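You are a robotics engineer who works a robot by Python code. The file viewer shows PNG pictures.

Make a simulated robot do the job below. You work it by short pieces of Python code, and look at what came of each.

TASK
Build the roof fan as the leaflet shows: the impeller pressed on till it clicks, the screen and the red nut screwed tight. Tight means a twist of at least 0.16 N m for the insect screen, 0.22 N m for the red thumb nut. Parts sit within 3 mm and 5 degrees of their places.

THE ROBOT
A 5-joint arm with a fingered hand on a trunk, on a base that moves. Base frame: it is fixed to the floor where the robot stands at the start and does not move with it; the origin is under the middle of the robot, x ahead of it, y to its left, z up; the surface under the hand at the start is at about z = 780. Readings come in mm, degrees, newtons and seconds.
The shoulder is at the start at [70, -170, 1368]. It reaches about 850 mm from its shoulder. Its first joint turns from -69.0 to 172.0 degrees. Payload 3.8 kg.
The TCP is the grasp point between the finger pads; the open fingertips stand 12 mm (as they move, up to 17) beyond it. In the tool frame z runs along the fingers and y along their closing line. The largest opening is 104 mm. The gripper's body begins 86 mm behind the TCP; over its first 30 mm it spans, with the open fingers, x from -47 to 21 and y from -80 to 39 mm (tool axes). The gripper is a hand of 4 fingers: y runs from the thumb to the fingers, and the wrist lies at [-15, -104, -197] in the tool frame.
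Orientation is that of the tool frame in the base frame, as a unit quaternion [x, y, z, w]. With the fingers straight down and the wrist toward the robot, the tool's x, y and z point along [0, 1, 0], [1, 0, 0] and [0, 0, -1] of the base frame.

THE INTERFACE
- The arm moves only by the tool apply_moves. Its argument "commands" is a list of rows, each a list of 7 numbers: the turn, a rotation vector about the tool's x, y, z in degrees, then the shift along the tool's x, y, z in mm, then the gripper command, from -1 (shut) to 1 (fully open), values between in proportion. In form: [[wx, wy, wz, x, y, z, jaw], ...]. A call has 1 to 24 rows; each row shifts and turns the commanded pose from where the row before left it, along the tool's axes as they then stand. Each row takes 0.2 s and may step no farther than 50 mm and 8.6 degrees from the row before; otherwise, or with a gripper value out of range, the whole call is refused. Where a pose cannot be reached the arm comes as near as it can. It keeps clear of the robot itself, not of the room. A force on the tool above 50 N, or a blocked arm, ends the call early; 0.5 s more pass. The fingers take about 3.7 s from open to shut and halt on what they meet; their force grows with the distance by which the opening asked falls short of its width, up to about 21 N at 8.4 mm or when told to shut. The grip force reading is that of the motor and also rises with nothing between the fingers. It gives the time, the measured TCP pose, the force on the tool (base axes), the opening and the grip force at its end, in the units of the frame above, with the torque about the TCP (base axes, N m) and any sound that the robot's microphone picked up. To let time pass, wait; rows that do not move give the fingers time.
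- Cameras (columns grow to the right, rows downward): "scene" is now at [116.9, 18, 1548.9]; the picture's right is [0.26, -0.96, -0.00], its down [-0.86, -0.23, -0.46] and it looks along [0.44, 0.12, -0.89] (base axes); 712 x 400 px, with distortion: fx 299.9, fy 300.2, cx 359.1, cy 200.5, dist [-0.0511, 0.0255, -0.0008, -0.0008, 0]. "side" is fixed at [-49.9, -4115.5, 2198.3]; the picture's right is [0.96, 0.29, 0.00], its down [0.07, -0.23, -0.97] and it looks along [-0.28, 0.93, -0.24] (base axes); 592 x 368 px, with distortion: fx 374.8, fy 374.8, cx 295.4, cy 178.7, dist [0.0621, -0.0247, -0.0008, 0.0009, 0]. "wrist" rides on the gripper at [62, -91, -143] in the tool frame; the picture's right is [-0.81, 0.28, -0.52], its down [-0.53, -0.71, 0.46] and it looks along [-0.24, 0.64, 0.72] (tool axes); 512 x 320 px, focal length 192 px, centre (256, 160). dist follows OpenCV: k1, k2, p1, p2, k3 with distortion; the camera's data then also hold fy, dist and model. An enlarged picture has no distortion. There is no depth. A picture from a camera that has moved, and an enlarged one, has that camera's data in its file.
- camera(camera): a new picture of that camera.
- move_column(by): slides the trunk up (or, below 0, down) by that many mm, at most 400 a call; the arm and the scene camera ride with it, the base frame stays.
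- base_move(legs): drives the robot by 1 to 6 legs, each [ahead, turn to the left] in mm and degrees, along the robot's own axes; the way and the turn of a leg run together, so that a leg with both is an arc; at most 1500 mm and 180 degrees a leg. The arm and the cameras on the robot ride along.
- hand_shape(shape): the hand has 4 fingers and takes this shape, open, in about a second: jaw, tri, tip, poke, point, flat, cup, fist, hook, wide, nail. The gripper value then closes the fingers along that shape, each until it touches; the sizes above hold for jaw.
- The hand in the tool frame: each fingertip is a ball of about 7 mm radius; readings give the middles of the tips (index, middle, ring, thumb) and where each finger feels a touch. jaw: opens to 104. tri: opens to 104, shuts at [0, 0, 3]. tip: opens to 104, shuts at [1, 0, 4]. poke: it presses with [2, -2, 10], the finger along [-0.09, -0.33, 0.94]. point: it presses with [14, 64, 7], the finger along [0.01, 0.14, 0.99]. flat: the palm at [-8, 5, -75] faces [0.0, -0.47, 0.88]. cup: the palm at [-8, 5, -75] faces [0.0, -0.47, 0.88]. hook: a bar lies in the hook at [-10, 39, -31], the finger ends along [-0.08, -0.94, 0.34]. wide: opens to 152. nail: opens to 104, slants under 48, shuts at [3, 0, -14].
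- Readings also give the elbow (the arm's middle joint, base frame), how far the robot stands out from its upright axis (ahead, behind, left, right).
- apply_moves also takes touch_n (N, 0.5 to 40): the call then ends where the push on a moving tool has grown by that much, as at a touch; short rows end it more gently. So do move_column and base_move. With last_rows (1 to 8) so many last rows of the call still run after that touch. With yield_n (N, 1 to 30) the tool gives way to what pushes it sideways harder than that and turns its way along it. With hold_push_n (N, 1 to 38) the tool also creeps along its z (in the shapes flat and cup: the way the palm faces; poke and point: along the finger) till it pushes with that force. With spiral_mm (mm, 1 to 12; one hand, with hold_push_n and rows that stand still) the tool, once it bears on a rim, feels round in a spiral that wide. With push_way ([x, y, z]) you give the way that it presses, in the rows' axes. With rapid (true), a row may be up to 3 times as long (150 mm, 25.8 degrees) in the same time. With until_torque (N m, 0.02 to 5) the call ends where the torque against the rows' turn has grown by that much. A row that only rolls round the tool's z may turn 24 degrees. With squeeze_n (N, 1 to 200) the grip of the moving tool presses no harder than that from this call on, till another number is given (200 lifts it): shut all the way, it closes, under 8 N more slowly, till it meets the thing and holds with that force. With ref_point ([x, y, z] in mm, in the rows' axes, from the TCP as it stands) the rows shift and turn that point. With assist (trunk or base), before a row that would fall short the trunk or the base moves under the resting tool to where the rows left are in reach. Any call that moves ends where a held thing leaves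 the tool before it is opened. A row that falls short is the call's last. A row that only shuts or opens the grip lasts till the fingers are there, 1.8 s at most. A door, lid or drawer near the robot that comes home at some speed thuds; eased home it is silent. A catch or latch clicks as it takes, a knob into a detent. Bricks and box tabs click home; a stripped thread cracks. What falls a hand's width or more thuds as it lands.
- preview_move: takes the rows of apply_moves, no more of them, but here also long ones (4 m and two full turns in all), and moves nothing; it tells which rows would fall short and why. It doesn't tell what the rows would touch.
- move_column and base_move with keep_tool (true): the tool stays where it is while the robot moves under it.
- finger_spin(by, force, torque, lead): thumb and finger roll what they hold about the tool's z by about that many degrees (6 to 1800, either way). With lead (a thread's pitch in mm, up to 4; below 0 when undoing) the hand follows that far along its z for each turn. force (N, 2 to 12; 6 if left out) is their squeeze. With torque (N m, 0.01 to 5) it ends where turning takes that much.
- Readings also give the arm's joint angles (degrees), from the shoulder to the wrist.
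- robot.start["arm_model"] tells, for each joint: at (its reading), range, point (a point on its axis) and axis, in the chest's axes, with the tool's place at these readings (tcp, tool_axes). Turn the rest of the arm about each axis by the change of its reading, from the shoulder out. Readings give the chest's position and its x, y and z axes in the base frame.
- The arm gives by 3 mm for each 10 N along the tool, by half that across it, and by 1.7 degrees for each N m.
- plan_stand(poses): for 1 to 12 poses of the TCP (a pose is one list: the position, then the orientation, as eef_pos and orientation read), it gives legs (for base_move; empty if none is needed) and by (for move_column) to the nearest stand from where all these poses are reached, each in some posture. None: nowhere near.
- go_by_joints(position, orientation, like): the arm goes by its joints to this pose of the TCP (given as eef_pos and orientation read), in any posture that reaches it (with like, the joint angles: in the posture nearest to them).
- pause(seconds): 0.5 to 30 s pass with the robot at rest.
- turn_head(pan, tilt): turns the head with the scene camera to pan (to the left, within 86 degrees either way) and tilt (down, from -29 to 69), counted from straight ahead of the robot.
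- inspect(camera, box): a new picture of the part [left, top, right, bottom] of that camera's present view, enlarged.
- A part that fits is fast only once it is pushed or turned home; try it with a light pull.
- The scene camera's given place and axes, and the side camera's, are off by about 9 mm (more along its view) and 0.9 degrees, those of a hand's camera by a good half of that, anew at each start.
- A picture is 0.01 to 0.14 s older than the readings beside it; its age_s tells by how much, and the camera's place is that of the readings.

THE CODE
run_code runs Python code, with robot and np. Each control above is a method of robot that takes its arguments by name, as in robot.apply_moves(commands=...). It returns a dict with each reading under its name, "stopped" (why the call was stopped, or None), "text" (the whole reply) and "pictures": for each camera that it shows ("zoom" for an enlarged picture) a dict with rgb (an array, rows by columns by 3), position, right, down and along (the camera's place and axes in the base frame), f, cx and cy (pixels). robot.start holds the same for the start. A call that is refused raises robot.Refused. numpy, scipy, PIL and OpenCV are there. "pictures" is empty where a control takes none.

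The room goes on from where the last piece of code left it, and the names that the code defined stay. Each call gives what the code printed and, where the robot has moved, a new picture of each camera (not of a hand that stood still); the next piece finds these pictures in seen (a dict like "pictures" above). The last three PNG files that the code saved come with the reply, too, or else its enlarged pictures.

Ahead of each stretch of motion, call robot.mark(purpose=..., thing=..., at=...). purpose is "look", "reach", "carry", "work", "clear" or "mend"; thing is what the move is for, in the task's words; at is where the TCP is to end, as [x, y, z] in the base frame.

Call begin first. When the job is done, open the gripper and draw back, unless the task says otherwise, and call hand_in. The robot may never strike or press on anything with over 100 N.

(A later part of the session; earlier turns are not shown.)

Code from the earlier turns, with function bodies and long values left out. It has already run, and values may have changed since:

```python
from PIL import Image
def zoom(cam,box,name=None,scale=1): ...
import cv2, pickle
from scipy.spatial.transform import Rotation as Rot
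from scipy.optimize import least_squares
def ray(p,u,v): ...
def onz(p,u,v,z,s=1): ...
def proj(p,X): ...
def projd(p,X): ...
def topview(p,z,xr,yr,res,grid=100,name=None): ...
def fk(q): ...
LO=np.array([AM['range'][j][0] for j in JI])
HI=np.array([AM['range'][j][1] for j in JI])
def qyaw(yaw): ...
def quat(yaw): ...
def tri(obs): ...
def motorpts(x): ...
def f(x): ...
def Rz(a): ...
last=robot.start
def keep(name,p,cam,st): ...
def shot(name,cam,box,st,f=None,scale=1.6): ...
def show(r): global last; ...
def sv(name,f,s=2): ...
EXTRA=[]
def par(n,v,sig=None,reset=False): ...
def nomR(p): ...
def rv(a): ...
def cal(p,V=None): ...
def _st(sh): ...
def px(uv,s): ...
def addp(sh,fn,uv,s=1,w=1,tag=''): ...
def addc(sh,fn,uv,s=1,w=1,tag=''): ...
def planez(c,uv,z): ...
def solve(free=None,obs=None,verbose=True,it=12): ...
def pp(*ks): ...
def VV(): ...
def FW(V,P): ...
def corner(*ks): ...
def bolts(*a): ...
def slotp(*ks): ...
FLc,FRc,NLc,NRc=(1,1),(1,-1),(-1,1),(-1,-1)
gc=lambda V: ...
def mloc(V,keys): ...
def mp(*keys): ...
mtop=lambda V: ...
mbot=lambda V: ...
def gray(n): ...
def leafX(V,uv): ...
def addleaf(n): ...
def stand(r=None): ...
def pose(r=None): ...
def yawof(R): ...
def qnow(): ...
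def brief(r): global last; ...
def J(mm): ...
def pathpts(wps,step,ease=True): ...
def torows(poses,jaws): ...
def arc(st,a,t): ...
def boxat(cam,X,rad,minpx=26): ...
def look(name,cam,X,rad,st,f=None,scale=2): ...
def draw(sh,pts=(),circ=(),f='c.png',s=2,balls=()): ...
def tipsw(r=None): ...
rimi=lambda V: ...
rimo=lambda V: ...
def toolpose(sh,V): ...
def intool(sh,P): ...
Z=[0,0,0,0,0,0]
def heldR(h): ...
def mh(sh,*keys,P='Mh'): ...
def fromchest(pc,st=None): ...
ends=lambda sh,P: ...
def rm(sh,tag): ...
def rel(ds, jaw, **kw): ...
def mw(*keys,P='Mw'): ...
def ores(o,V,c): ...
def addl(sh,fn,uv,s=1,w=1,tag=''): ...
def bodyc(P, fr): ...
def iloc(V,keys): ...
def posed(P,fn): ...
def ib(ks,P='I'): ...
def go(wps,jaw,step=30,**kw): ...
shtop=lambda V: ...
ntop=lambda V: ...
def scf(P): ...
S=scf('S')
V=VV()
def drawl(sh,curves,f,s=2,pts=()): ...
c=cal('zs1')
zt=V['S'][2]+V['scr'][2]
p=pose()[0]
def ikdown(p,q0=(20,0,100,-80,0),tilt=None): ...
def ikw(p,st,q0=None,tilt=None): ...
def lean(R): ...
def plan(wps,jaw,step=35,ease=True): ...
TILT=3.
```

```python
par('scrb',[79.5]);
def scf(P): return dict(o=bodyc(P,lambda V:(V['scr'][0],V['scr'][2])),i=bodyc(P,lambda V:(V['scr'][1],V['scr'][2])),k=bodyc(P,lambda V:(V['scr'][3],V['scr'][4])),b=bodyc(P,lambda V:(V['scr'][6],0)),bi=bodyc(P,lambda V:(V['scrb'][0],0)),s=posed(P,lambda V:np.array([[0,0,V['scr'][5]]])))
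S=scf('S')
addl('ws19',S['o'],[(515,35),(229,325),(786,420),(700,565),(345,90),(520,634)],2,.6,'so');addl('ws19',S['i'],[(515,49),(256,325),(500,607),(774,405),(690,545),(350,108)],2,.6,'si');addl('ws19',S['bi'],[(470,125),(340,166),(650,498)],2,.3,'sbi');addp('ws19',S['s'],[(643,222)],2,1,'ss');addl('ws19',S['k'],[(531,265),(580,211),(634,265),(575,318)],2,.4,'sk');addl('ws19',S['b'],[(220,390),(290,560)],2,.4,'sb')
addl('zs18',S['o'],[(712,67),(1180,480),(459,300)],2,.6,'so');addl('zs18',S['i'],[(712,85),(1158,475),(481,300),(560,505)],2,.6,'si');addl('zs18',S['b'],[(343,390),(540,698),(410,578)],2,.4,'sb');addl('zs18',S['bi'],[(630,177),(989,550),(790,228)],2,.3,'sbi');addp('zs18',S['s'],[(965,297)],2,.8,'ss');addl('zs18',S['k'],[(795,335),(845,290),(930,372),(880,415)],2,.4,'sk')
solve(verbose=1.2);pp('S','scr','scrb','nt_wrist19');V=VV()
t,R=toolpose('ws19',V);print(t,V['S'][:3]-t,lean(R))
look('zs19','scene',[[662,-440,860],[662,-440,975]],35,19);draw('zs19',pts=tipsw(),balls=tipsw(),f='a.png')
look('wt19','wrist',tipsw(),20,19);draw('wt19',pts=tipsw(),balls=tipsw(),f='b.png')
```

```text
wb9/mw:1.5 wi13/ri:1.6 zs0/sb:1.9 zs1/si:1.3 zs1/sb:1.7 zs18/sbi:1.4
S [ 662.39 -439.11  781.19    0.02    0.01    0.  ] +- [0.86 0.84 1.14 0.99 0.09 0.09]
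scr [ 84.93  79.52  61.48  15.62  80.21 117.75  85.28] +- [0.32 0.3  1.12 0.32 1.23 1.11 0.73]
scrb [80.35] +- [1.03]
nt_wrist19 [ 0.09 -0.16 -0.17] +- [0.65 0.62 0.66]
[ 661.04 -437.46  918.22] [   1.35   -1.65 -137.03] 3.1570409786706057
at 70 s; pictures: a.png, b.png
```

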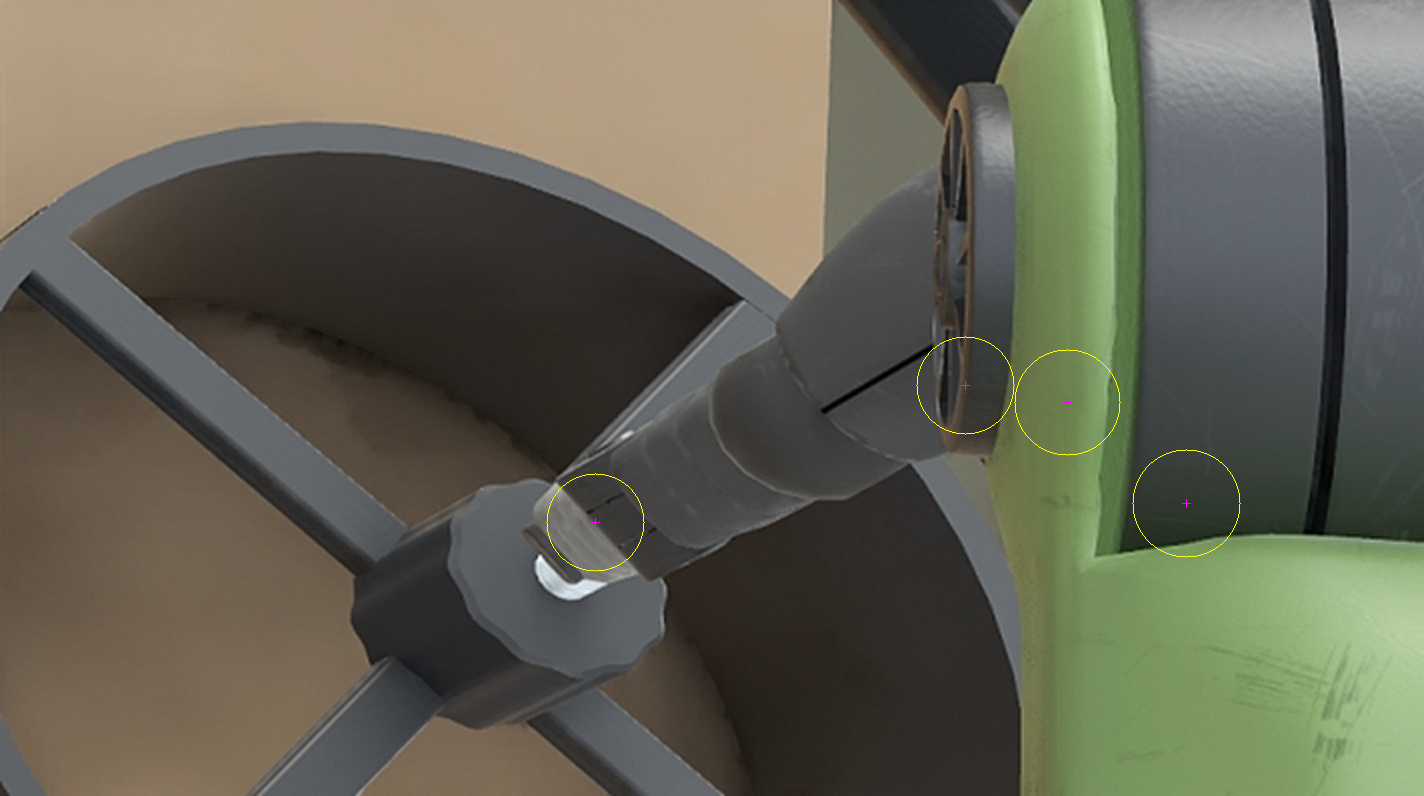

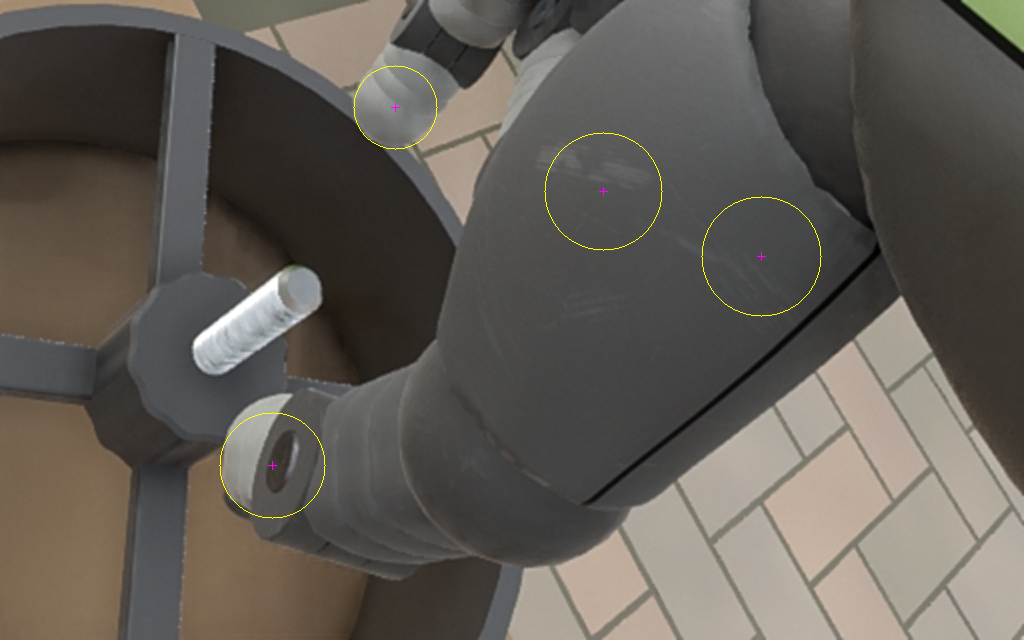

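```python
TILT=5.
p=pose()[0];y_=ikw([662,-439,858],stand())[2];Rg=qyaw(y_)@rv([0,5,0]);print(y_)
tg=np.r_[V['S'][:2],855]-Rg@[0.6,-0.4,3];d=tg-t;print(tg,d)
robot.mark(purpose='reach',thing='insect screen',at=list(tg))
go([p+[d[0],d[1],-15],p+d],J(46),8,touch_n=3)
look('ws20','wrist',[[663,-440,845],[663,-440,890]],40,20,'a.png');shot('s20','side',boxat('side',pose()[0]+[0,0,10],90),20,'c.png',2);
```

```text
-35.36190668449541
[ 662.22 -440.04  857.94] [  1.18  -2.58 -60.29]
t 73.5 pos [ 664.3 -442.4  858.2] yaw -35.44 tilt [2.82 3.77] F [0.2, 0.6, 0.0] M [-0.01, 0.02, 0.01] gap 45.9 grip 0.0 q [  2.   27.5  93.5 -69.2  57.2] stand [  94.3 -185.5   14.6 1353.6]
    fingertips: [[0.6, 30.3, 3.8], [-8.5, -3.9, -46.1], [-25.1, -6.8, -55.0], [0.4, -31.2, 2.9]]
    joints allow a turn about the tool's z of: [0.0, 0.0]
at 74 s; pictures: scene, wrist, side, a.png, c.png
```

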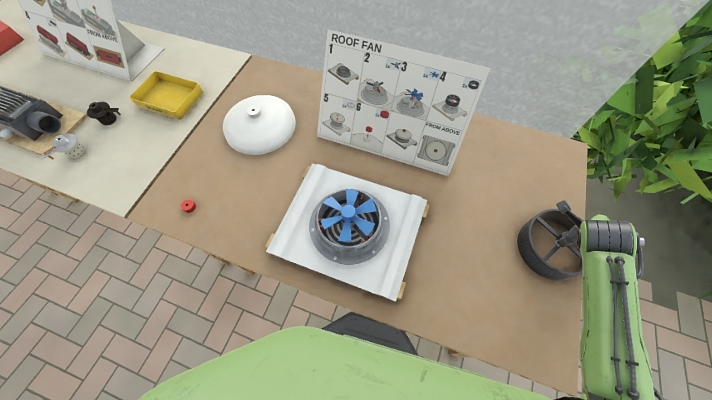

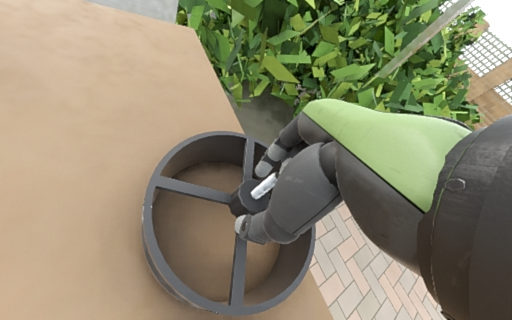

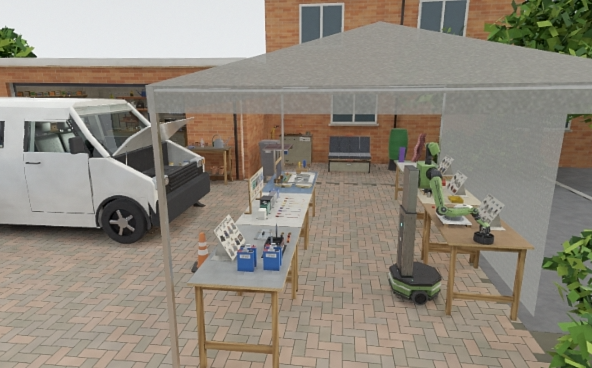

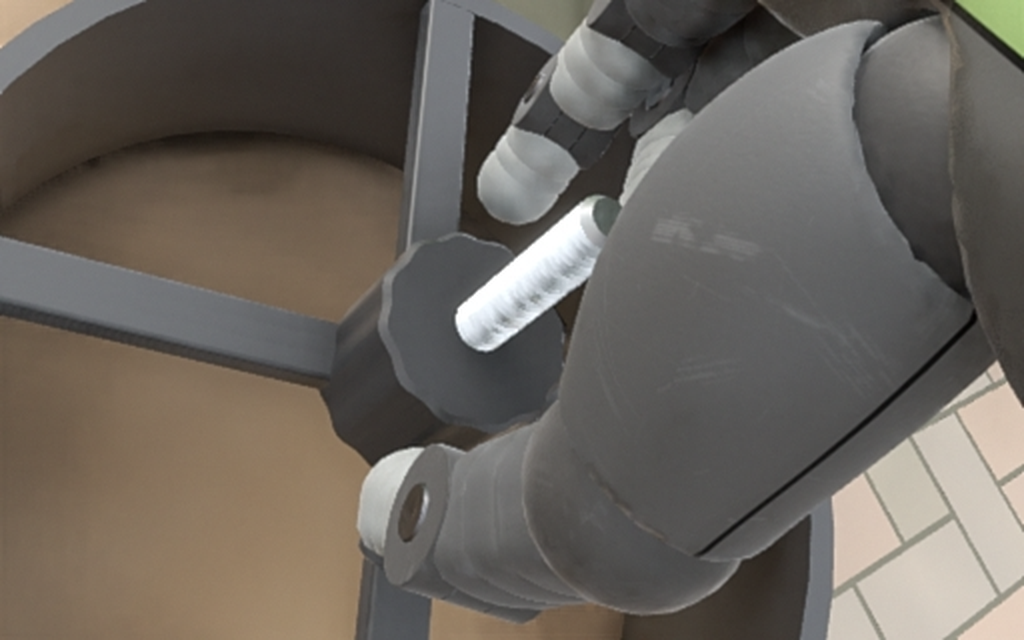

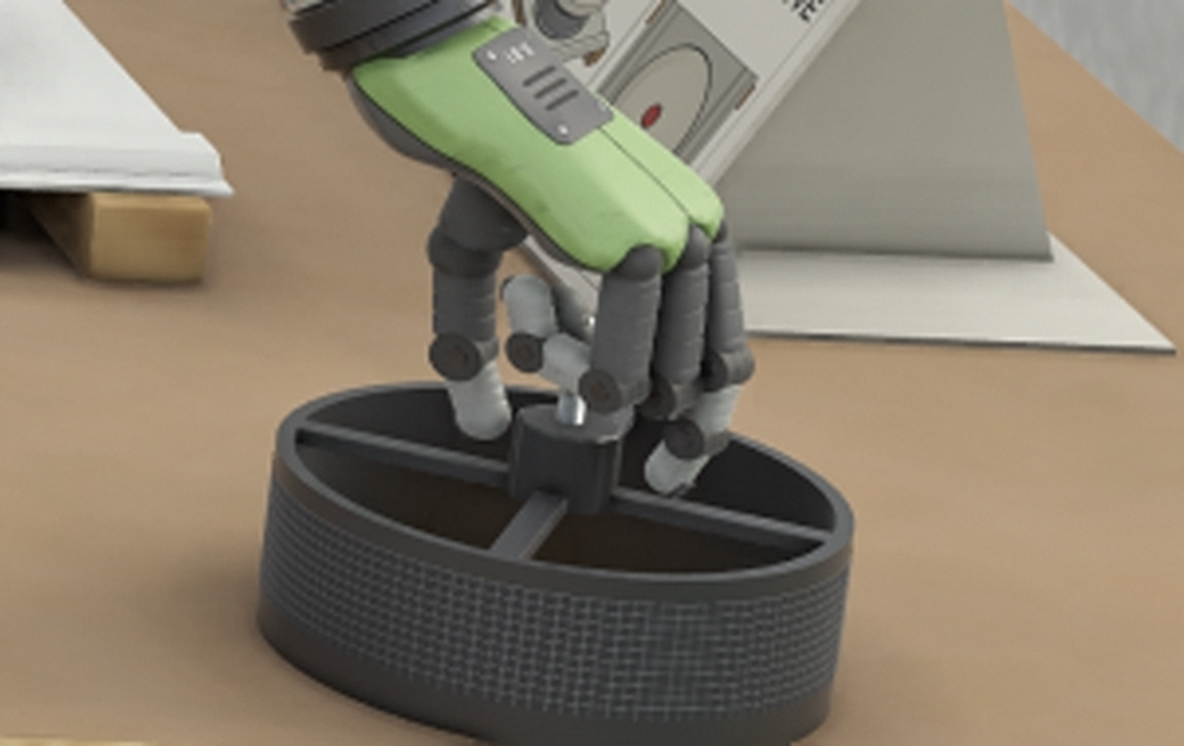

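```python
addl('ws20',S['k'],[(380,318),(457,234),(565,350),(480,428),(412,252),(402,385)],2,.4,'sk');addl('ws20',S['i'],[(0,95),(120,16),(812,540),(540,50)],2,.4,'si');addl('ws20',S['o'],[(833,545),(0,45),(60,0)],2,.4,'so');addl('ws20',S['bi'],[(240,132),(60,175)],2,.2,'sbi')
solve(verbose=1.5);V=VV();t,R=toolpose('ws20',V);print(t,R.T@(np.r_[V['S'][:2],855]-t),lean(R));pp('nt_wrist20','S')
look('ws20b','wrist',[[663,-440,790],[663,-440,850]],92,20);drawl('ws20b',S.values(),'a.png');drawl('ws20',S.values(),'b.png')
```

```text
wb9/mw:1.5 wi13/ri:1.6 zs0/sb:1.9 zs1/sb:1.7 ws20/so:2.2
[ 663.78 -443.28  858.27] [ 2.59 -3.62  3.48] 4.635439154285775
nt_wrist20 [-0.37 -0.66 -0.03] +- [0.6  0.6  0.64]
S [ 662.5  -438.85  781.34   -0.01    0.01    0.  ] +- [0.78 0.78 1.12 0.99 0.09 0.09]
at 74 s; pictures: a.png, b.png
```

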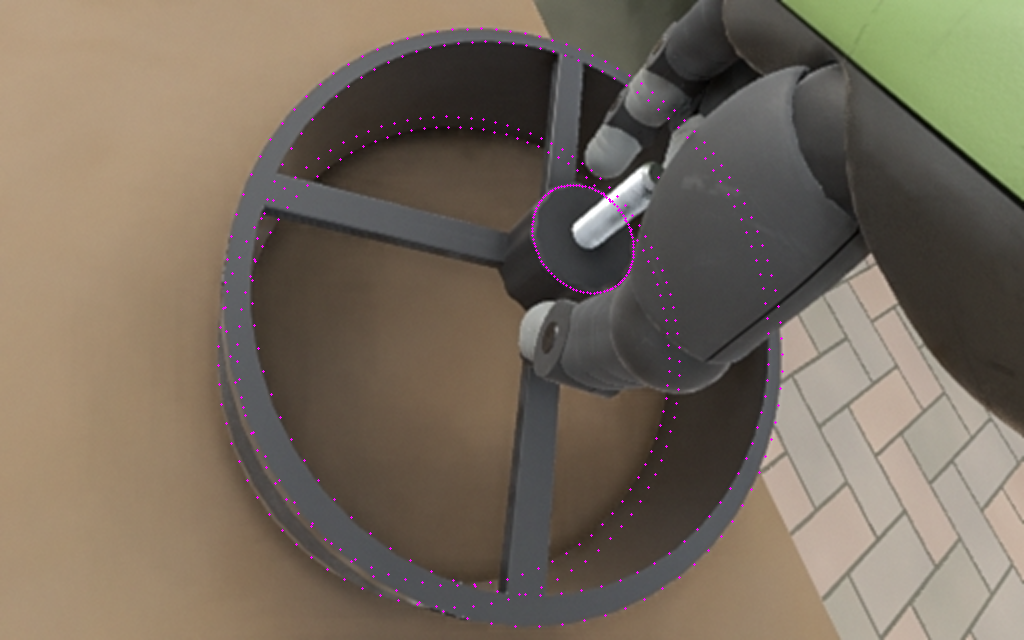

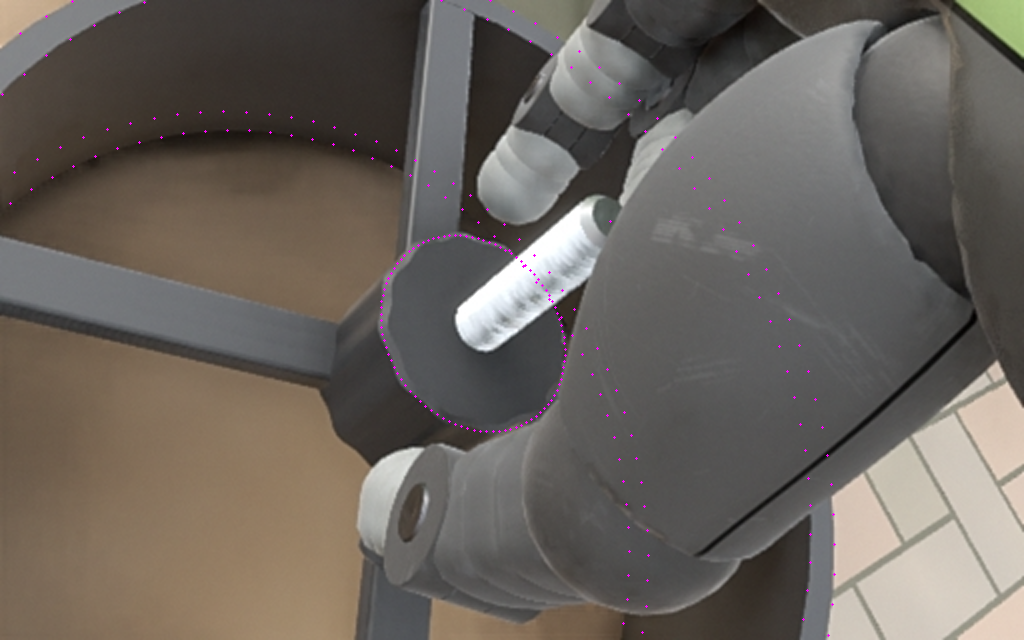

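```python
def rel(ds,jaw,**kw):
    p0,R0=pose();st=stand();tl=lean(R0);a=ikw(p0,st,qnow(),tl);q=a[0];poses=[];P=p0.copy()
    for d in ds:
        P=P+d;q,e,y,_,_=ikw(P,st,q,tl);poses.append((P,Rz(y-a[2])@R0))
    return torows(poses,[jaw]*len(ds) if np.isscalar(jaw) else jaw)
d=R@[2.0,-3.0,0];d[2]=0
brief(robot.apply_moves(commands=rel([d*.5,d*.5],[J(44),J(40)])+[Z+[-1]]*2,squeeze_n=14))
look('ws21','wrist',[[663,-440,790],[663,-440,850]],92,21);drawl('ws21',S.values(),'a.png')
```

```text
t 75.6 pos [ 661.7 -439.   857.5] yaw -34.92 tilt [2.85 3.94] F [-0.1, 0.2, 1.3] M [0.01, 0.0, -0.03] gap 26.4 grip 14.3 q [  1.7  27.3  94.  -69.2  56.9] stand [  94.4 -185.6   14.6 1353.6]
    mean force: [0.0, 0.05, 0.08]
    fingertips: [[0.5, 18.9, 4.0], [-8.7, -3.8, -54.5], [-24.7, -5.5, -62.7], [1.0, -20.9, 3.0]]
    touch: [[0.9, 14.4, 3.7], -, -, [0.1, -15.5, 3.0]]
    joints allow a turn about the tool's z of: [0.0, 0.0]
at 76 s; pictures: scene, wrist, side, a.png
```

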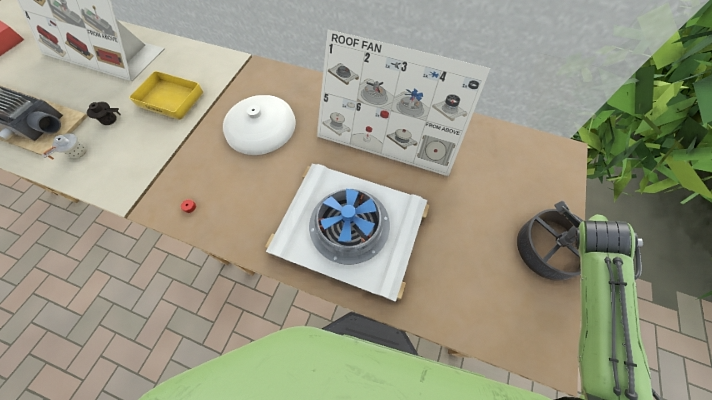

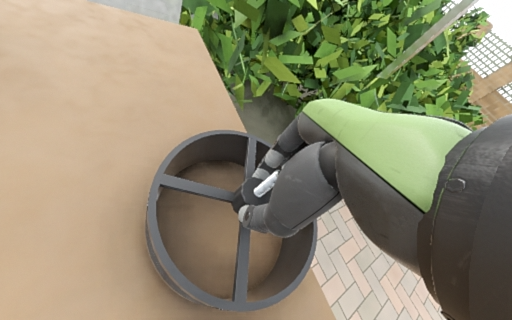

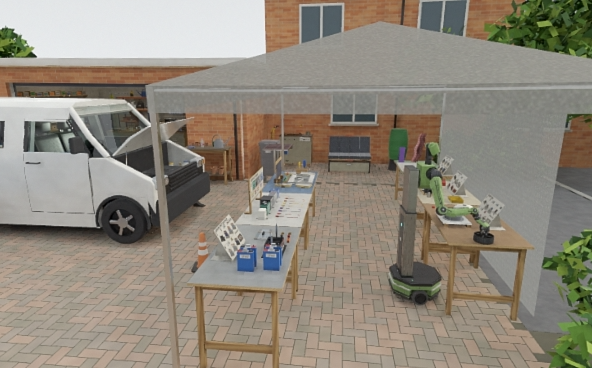

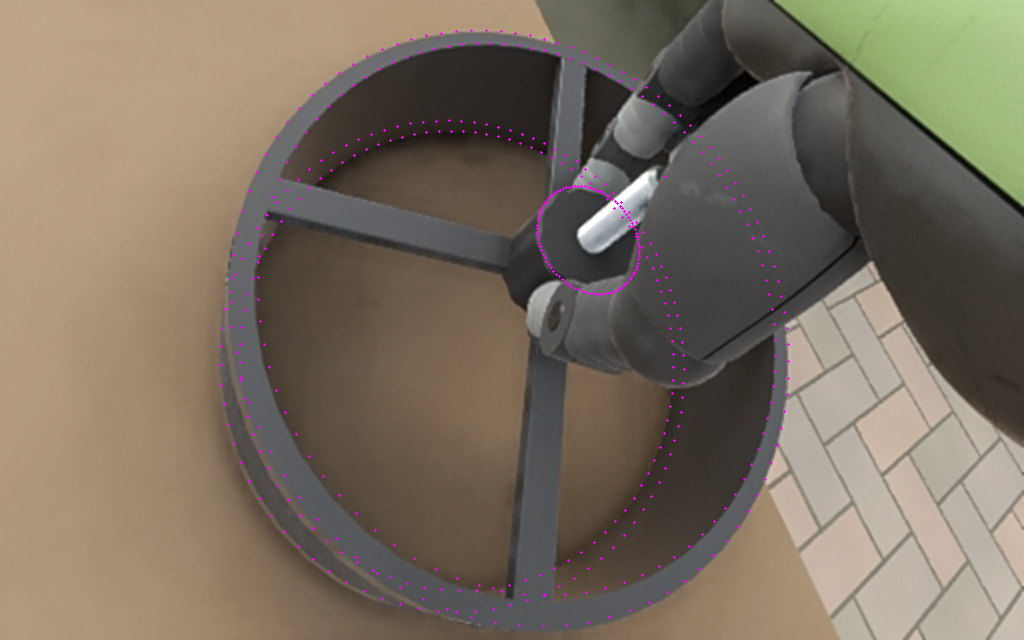

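```python
robot.mark(purpose='carry',thing='insect screen',at=[443.7,45,938])
brief(robot.move_column(by=100))
if last['stopped'] is None and last['finger_gap']>20:
    s2=arc(stand(),0,41);a=ikw([443.7,45,995],s2);print(a)
    go([fromchest(a[4])],-1,24)
    brief(robot.base_move(legs=[[0,41.3]]))
    look('ws22','wrist',[pose()[0]-[0,0,15],[444,45,830]],100,22,'a.png');look('zs22','scene',[pose()[0]-[0,0,15],[444,45,820]],110,22,'b.png');shot('s22','side',[446,202,468,221],22,'c.png',2)
```

```text
t 77.3 pos [ 661.6 -440.2  958.5] yaw -34.92 tilt [2.85 3.94] F [0.4, -0.7, -0.6] M [-0.01, 0.04, 0.04] gap 26.1 grip 14.0 q [  1.7  27.2  93.9 -69.1  56.9] stand [  93.1 -185.1   14.6 1454.4]
    fingertips: [[0.5, 18.9, 4.0], [-8.8, -2.9, -58.1], [-25.0, -3.9, -65.8], [1.0, -20.9, 3.0]]
    touch: [[0.7, 14.9, 3.8], -, -, [-1.3, -15.8, 3.0]]
(array([-16.22,   1.85, 126.39, -72.91,  11.21]), np.float64(0.008010343512898798), np.float64(47.175932679941), [array([ 244.02, -284.  , 1120.33]), array([ 396.27,  -53.39, 1190.15])], array([ 387.95, -159.26, -459.4 ]))
t 80.5 pos [ 507.8 -241.5  994.4] yaw 6.24 tilt [-0.27  5.01] F [-0.1, 0.0, -1.4] M [0.01, -0.02, -0.01] gap 26.1 grip 14.0 q [-16.6   1.8 126.4 -72.3  11.1] stand [  94.  -185.8   14.6 1455.1]
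    fingertips: [[0.5, 18.9, 4.0], [-8.8, -2.9, -58.1], [-25.0, -3.9, -65.8], [1.0, -20.9, 3.0]]
    touch: [[1.7, 14.4, 4.3], -, -, [0.0, -16.0, 3.1]]
    joints allow a turn about the tool's z of: [0.0, 0.0]
t 83.3 pos [442.9  47.8 995.1] yaw 47.86 tilt [-3.57  3.46] F [0.6, -0.5, -1.4] M [0.03, 0.01, 0.02] gap 26.1 grip 13.9 q [-16.6   1.7 126.4 -72.4  11. ] stand [  94.3  -185.5    56.02 1455.1 ]
    fingertips: [[0.5, 18.9, 4.0], [-8.8, -2.9, -58.1], [-25.0, -3.9, -65.8], [1.0, -21.3, 2.8]]
    touch: [[1.5, 14.9, 3.8], -, -, [1.0, -16.0, 2.4]]
at 83 s; pictures: scene, wrist, side, a.png, b.png, c.png
```

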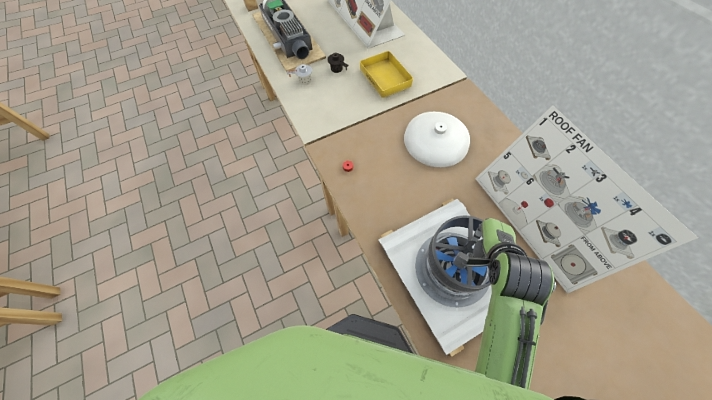

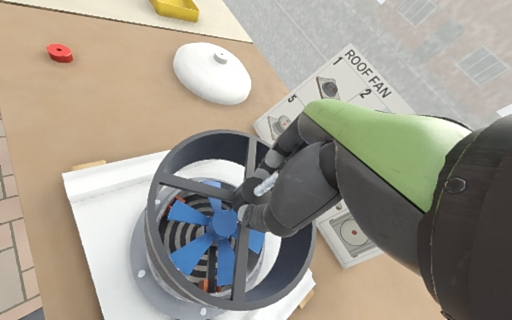

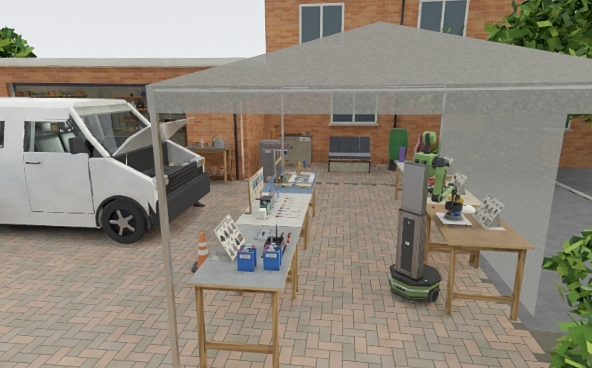

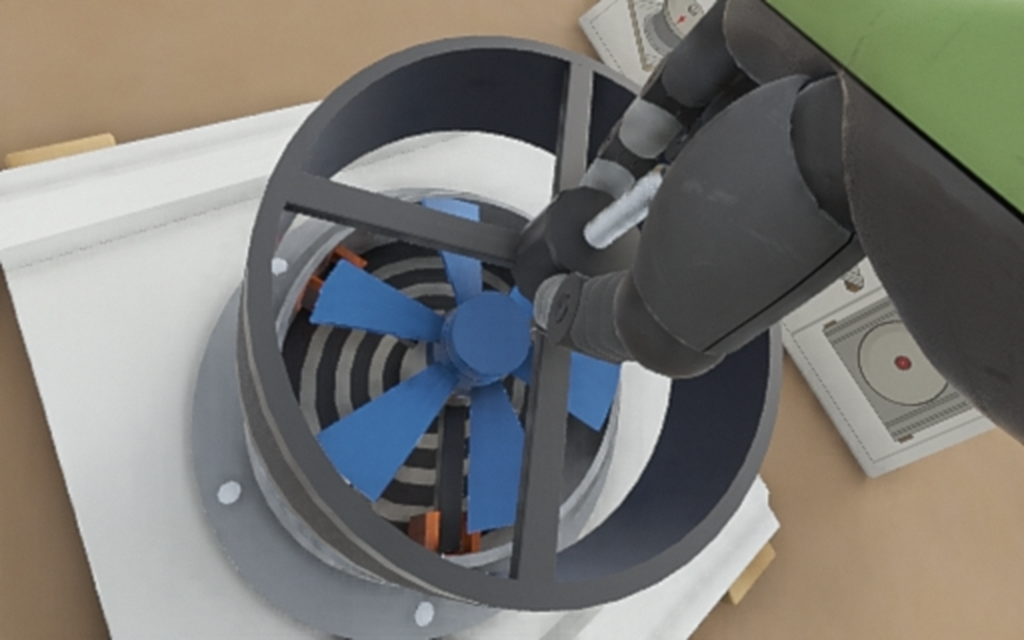

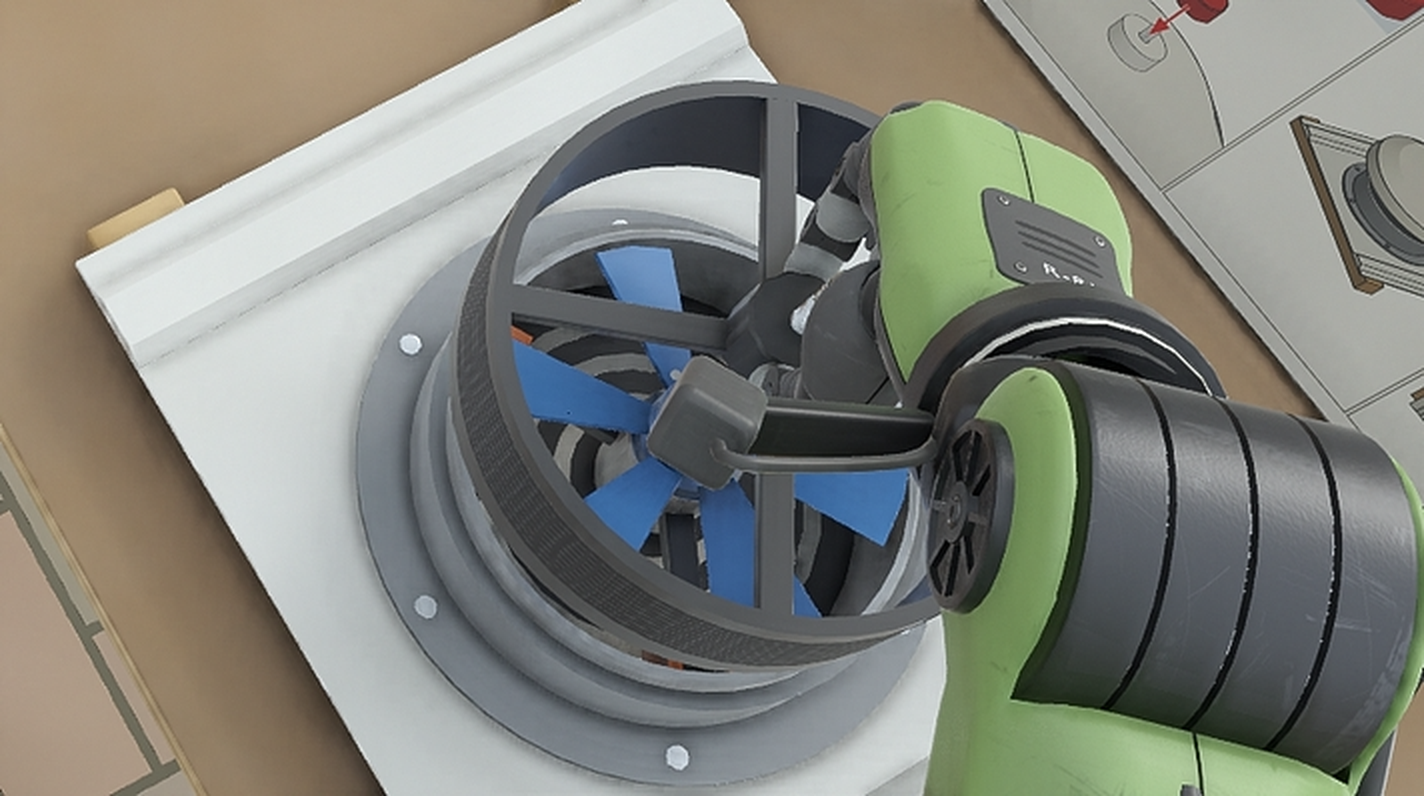

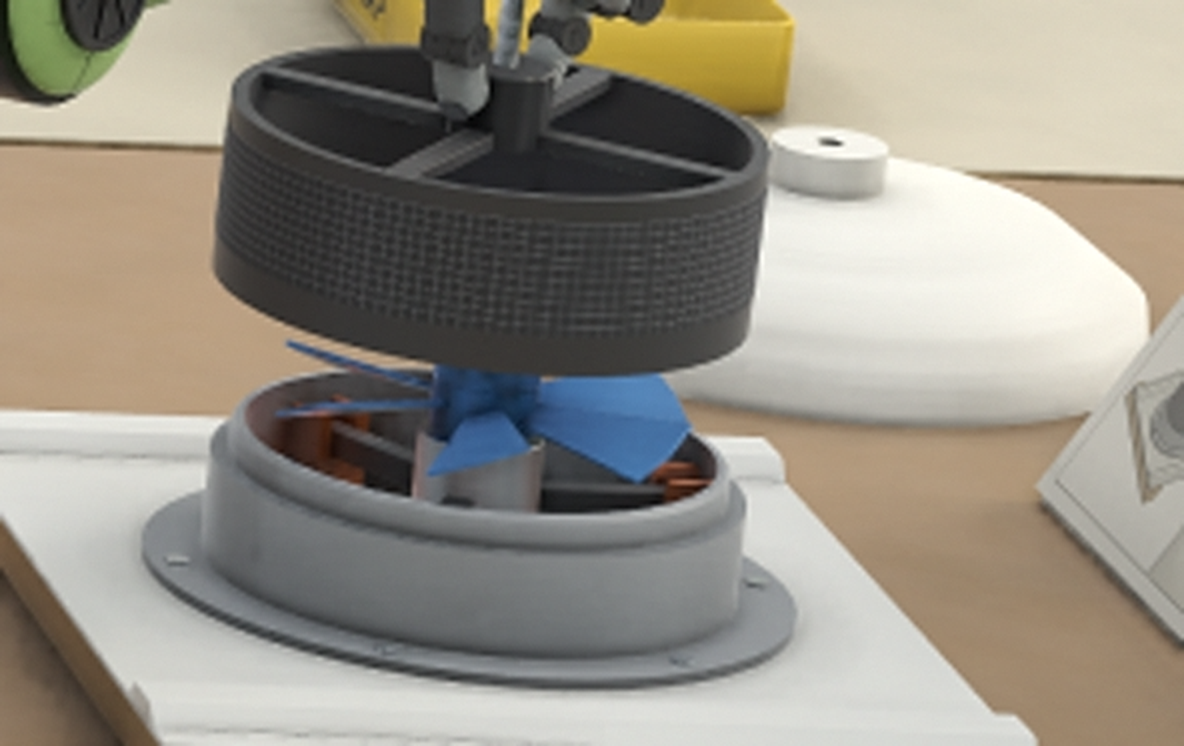

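```python
addp('ws22',bolts(180,240),[(229,492),(424,613)],2,tag='bo');addp('ws22',corner(FRc),[(780,525)],2,tag='sh')
addp('zs22',bolts(120,180,240),[(410,344),(426,606),(677,757)],2,tag='bo');addp('zs22',corner(NLc),[(74,263)],2,tag='sh')
look('zl22','scene',[[690,290,785],[730,-123,785],[879,-96,1047],[800,300,1047]],10,22);addleaf('zl22')
look('wl22','wrist',[[690,290,785],[730,-123,785],[800,300,1047]],10,22);addleaf('wl22')
par('S2',[443,47,918,0,0,0],np.array([1e3,1e3,1e3,1,10,10]),reset=True);S2=scf('S2')
addl('ws22',S2['o'],[(480,36),(783,345),(555,611),(350,77),(740,508)],2,.7,'so');addl('ws22',S2['i'],[(480,49),(771,345),(570,585),(271,310),(330,462)],2,.5,'si');addl('ws22',S2['bi'],[(460,130),(672,385),(365,156),(620,505),(530,143)],2,.7,'sbi');addl('ws22',S2['b'],[(237,360),(290,515)],2,.4,'sb')
addl('zs22',S2['o'],[(735,80),(590,122),(870,110)],2,.6,'so');addl('zs22',S2['i'],[(735,96),(511,330),(820,617),(600,517)],2,.6,'si');addl('zs22',S2['bi'],[(680,166),(580,190),(750,175)],2,.7,'sbi');addl('zs22',S2['b'],[(600,642),(730,673),(475,495)],2,.4,'sb')
solve(verbose=1.3);pp('S2','F','scr','scrb','nt_wrist22');V=VV();t,R=toolpose('ws22',V);print(t,R.T@(posed('S2',lambda V:np.array([0,0,73.7]))(V)-t))
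# neck: shoulder height and radii
par('neck',[42,82.5,78.5])
shld=lambda V:(*V['F'][:2],V['F'][2]+V['neck'][0],V['neck'][1])
draw('wm9',circ=[rimi(V),rimo(V),(*V['F'][:2],V['F'][2]+42,82.5),(*V['F'][:2],V['F'][2]+42,78.5)],f='a.png',s=3)
```

```text
zl22 70
wl22 21
wb9/mw:1.5 wi13/ri:1.6 zs0/sb:1.9 zs1/si:1.3 zs1/sb:1.4 zs18/sbi:1.4 ws20/so:2.3 zs22/sb:3.3
S2 [439.46  48.06 918.49   0.05   0.42   0.27] +- [0.89 0.62 1.42 0.99 0.41 0.54]
F [443.85  45.15 813.84   9.64] +- [0.61 0.5  1.28 0.09]
scr [ 85.01  79.54  61.1   15.6   79.81 117.39  85.61] +- [0.29 0.27 0.92 0.24 1.06 0.95 0.56]
scrb [80.08] +- [0.57]
nt_wrist22 [0.28 0.13 0.12] +- [0.51 0.55 0.62]
[443.22  47.93 995.25] [ 1.98 -2.6   3.24]
at 83 s; pictures: a.png
```

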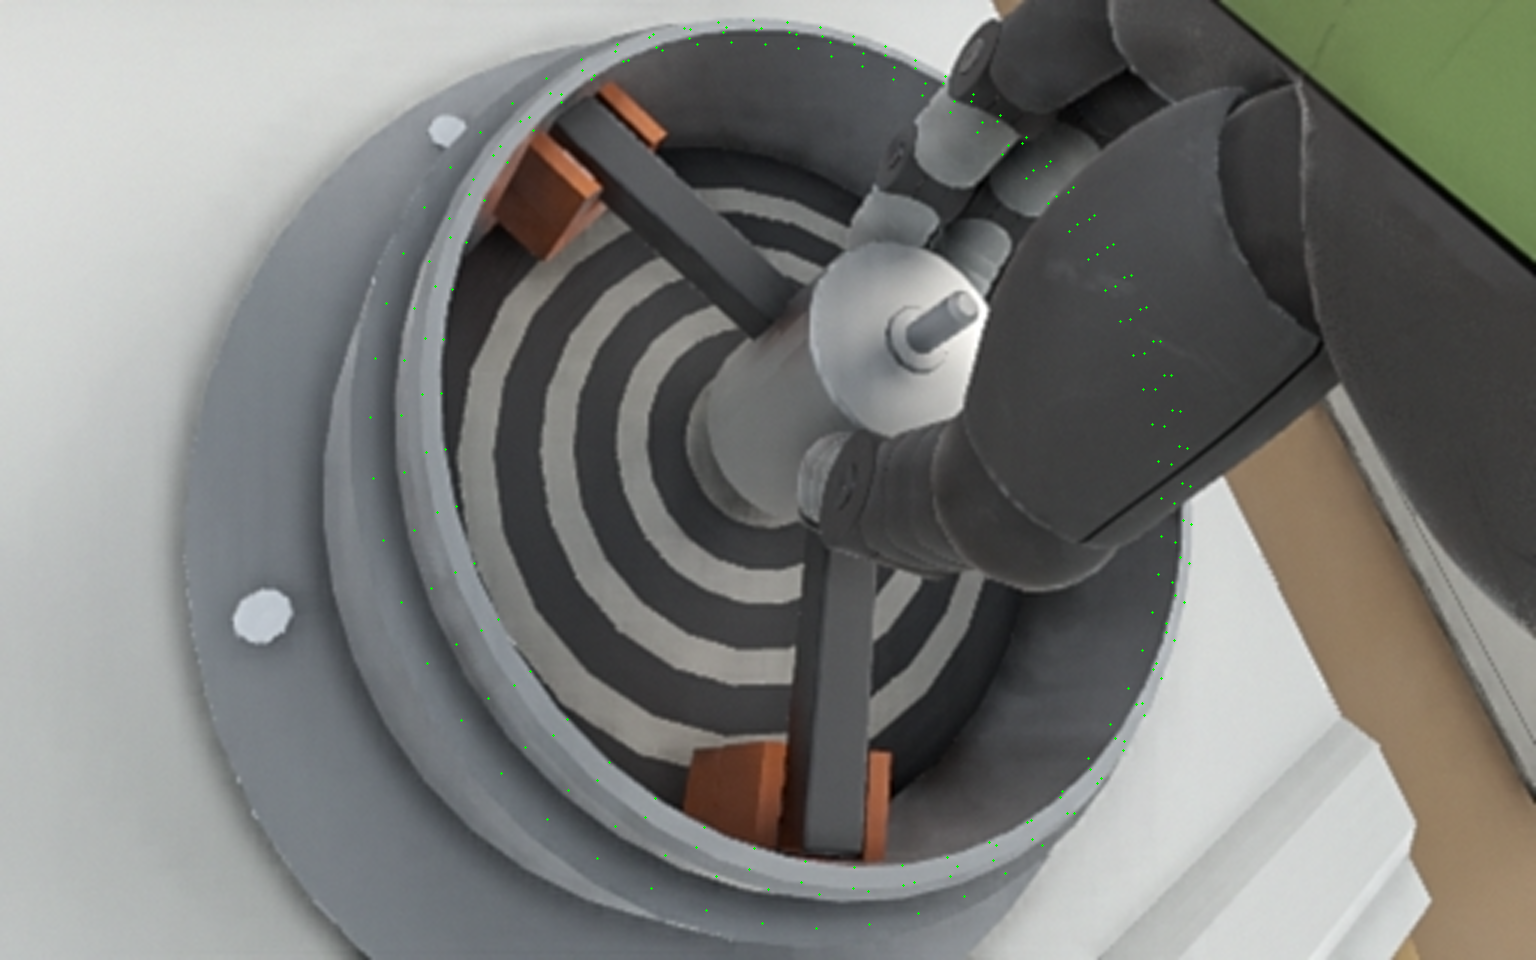

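```python
rm('zs22','sb');solve(verbose=False);V=VV();pp('S2')
d=V['F'][:2]-V['S2'][:2];p=pose()[0];dz=(V['F'][2]+V['rim'][0]+4)-V['S2'][2];print(d,dz)
go([p+[d[0],d[1],-18],p+[d[0],d[1],dz]],-1,12)
look('ws23','wrist',[pose()[0]-[0,0,15],[444,45,830]],100,23,'a.png');look('zs23','scene',[pose()[0]-[0,0,15],[444,45,820]],105,23,'b.png');shot('s23','side',[446,202,468,221],23,'c.png',2);
```

```text
S2 [439.59  48.08 918.5    0.09   0.42   0.23] +- [0.9  0.63 1.43 0.99 0.41 0.54]
[ 4.27 -2.94] -48.51987753127821
t 85.0 pos [446.   43.2 946. ] yaw 47.13 tilt [-3.45  3.44] F [0.7, 0.3, -1.3] M [0.05, 0.01, 0.0] gap 26.1 grip 14.6 q [-18.    2.6 117.5 -62.   12.1] stand [  94.3  -185.8    56.02 1455.1 ]
    fingertips: [[0.5, 18.9, 4.0], [-8.8, -2.9, -58.1], [-25.0, -3.9, -65.8], [1.0, -21.3, 2.8]]
    touch: [[1.0, 15.4, 3.6], -, -, [0.8, -15.2, 3.4]]
    joints allow a turn about the tool's z of: [0.0, 0.0]
at 85 s; pictures: scene, wrist, side, a.png, b.png, c.png
```

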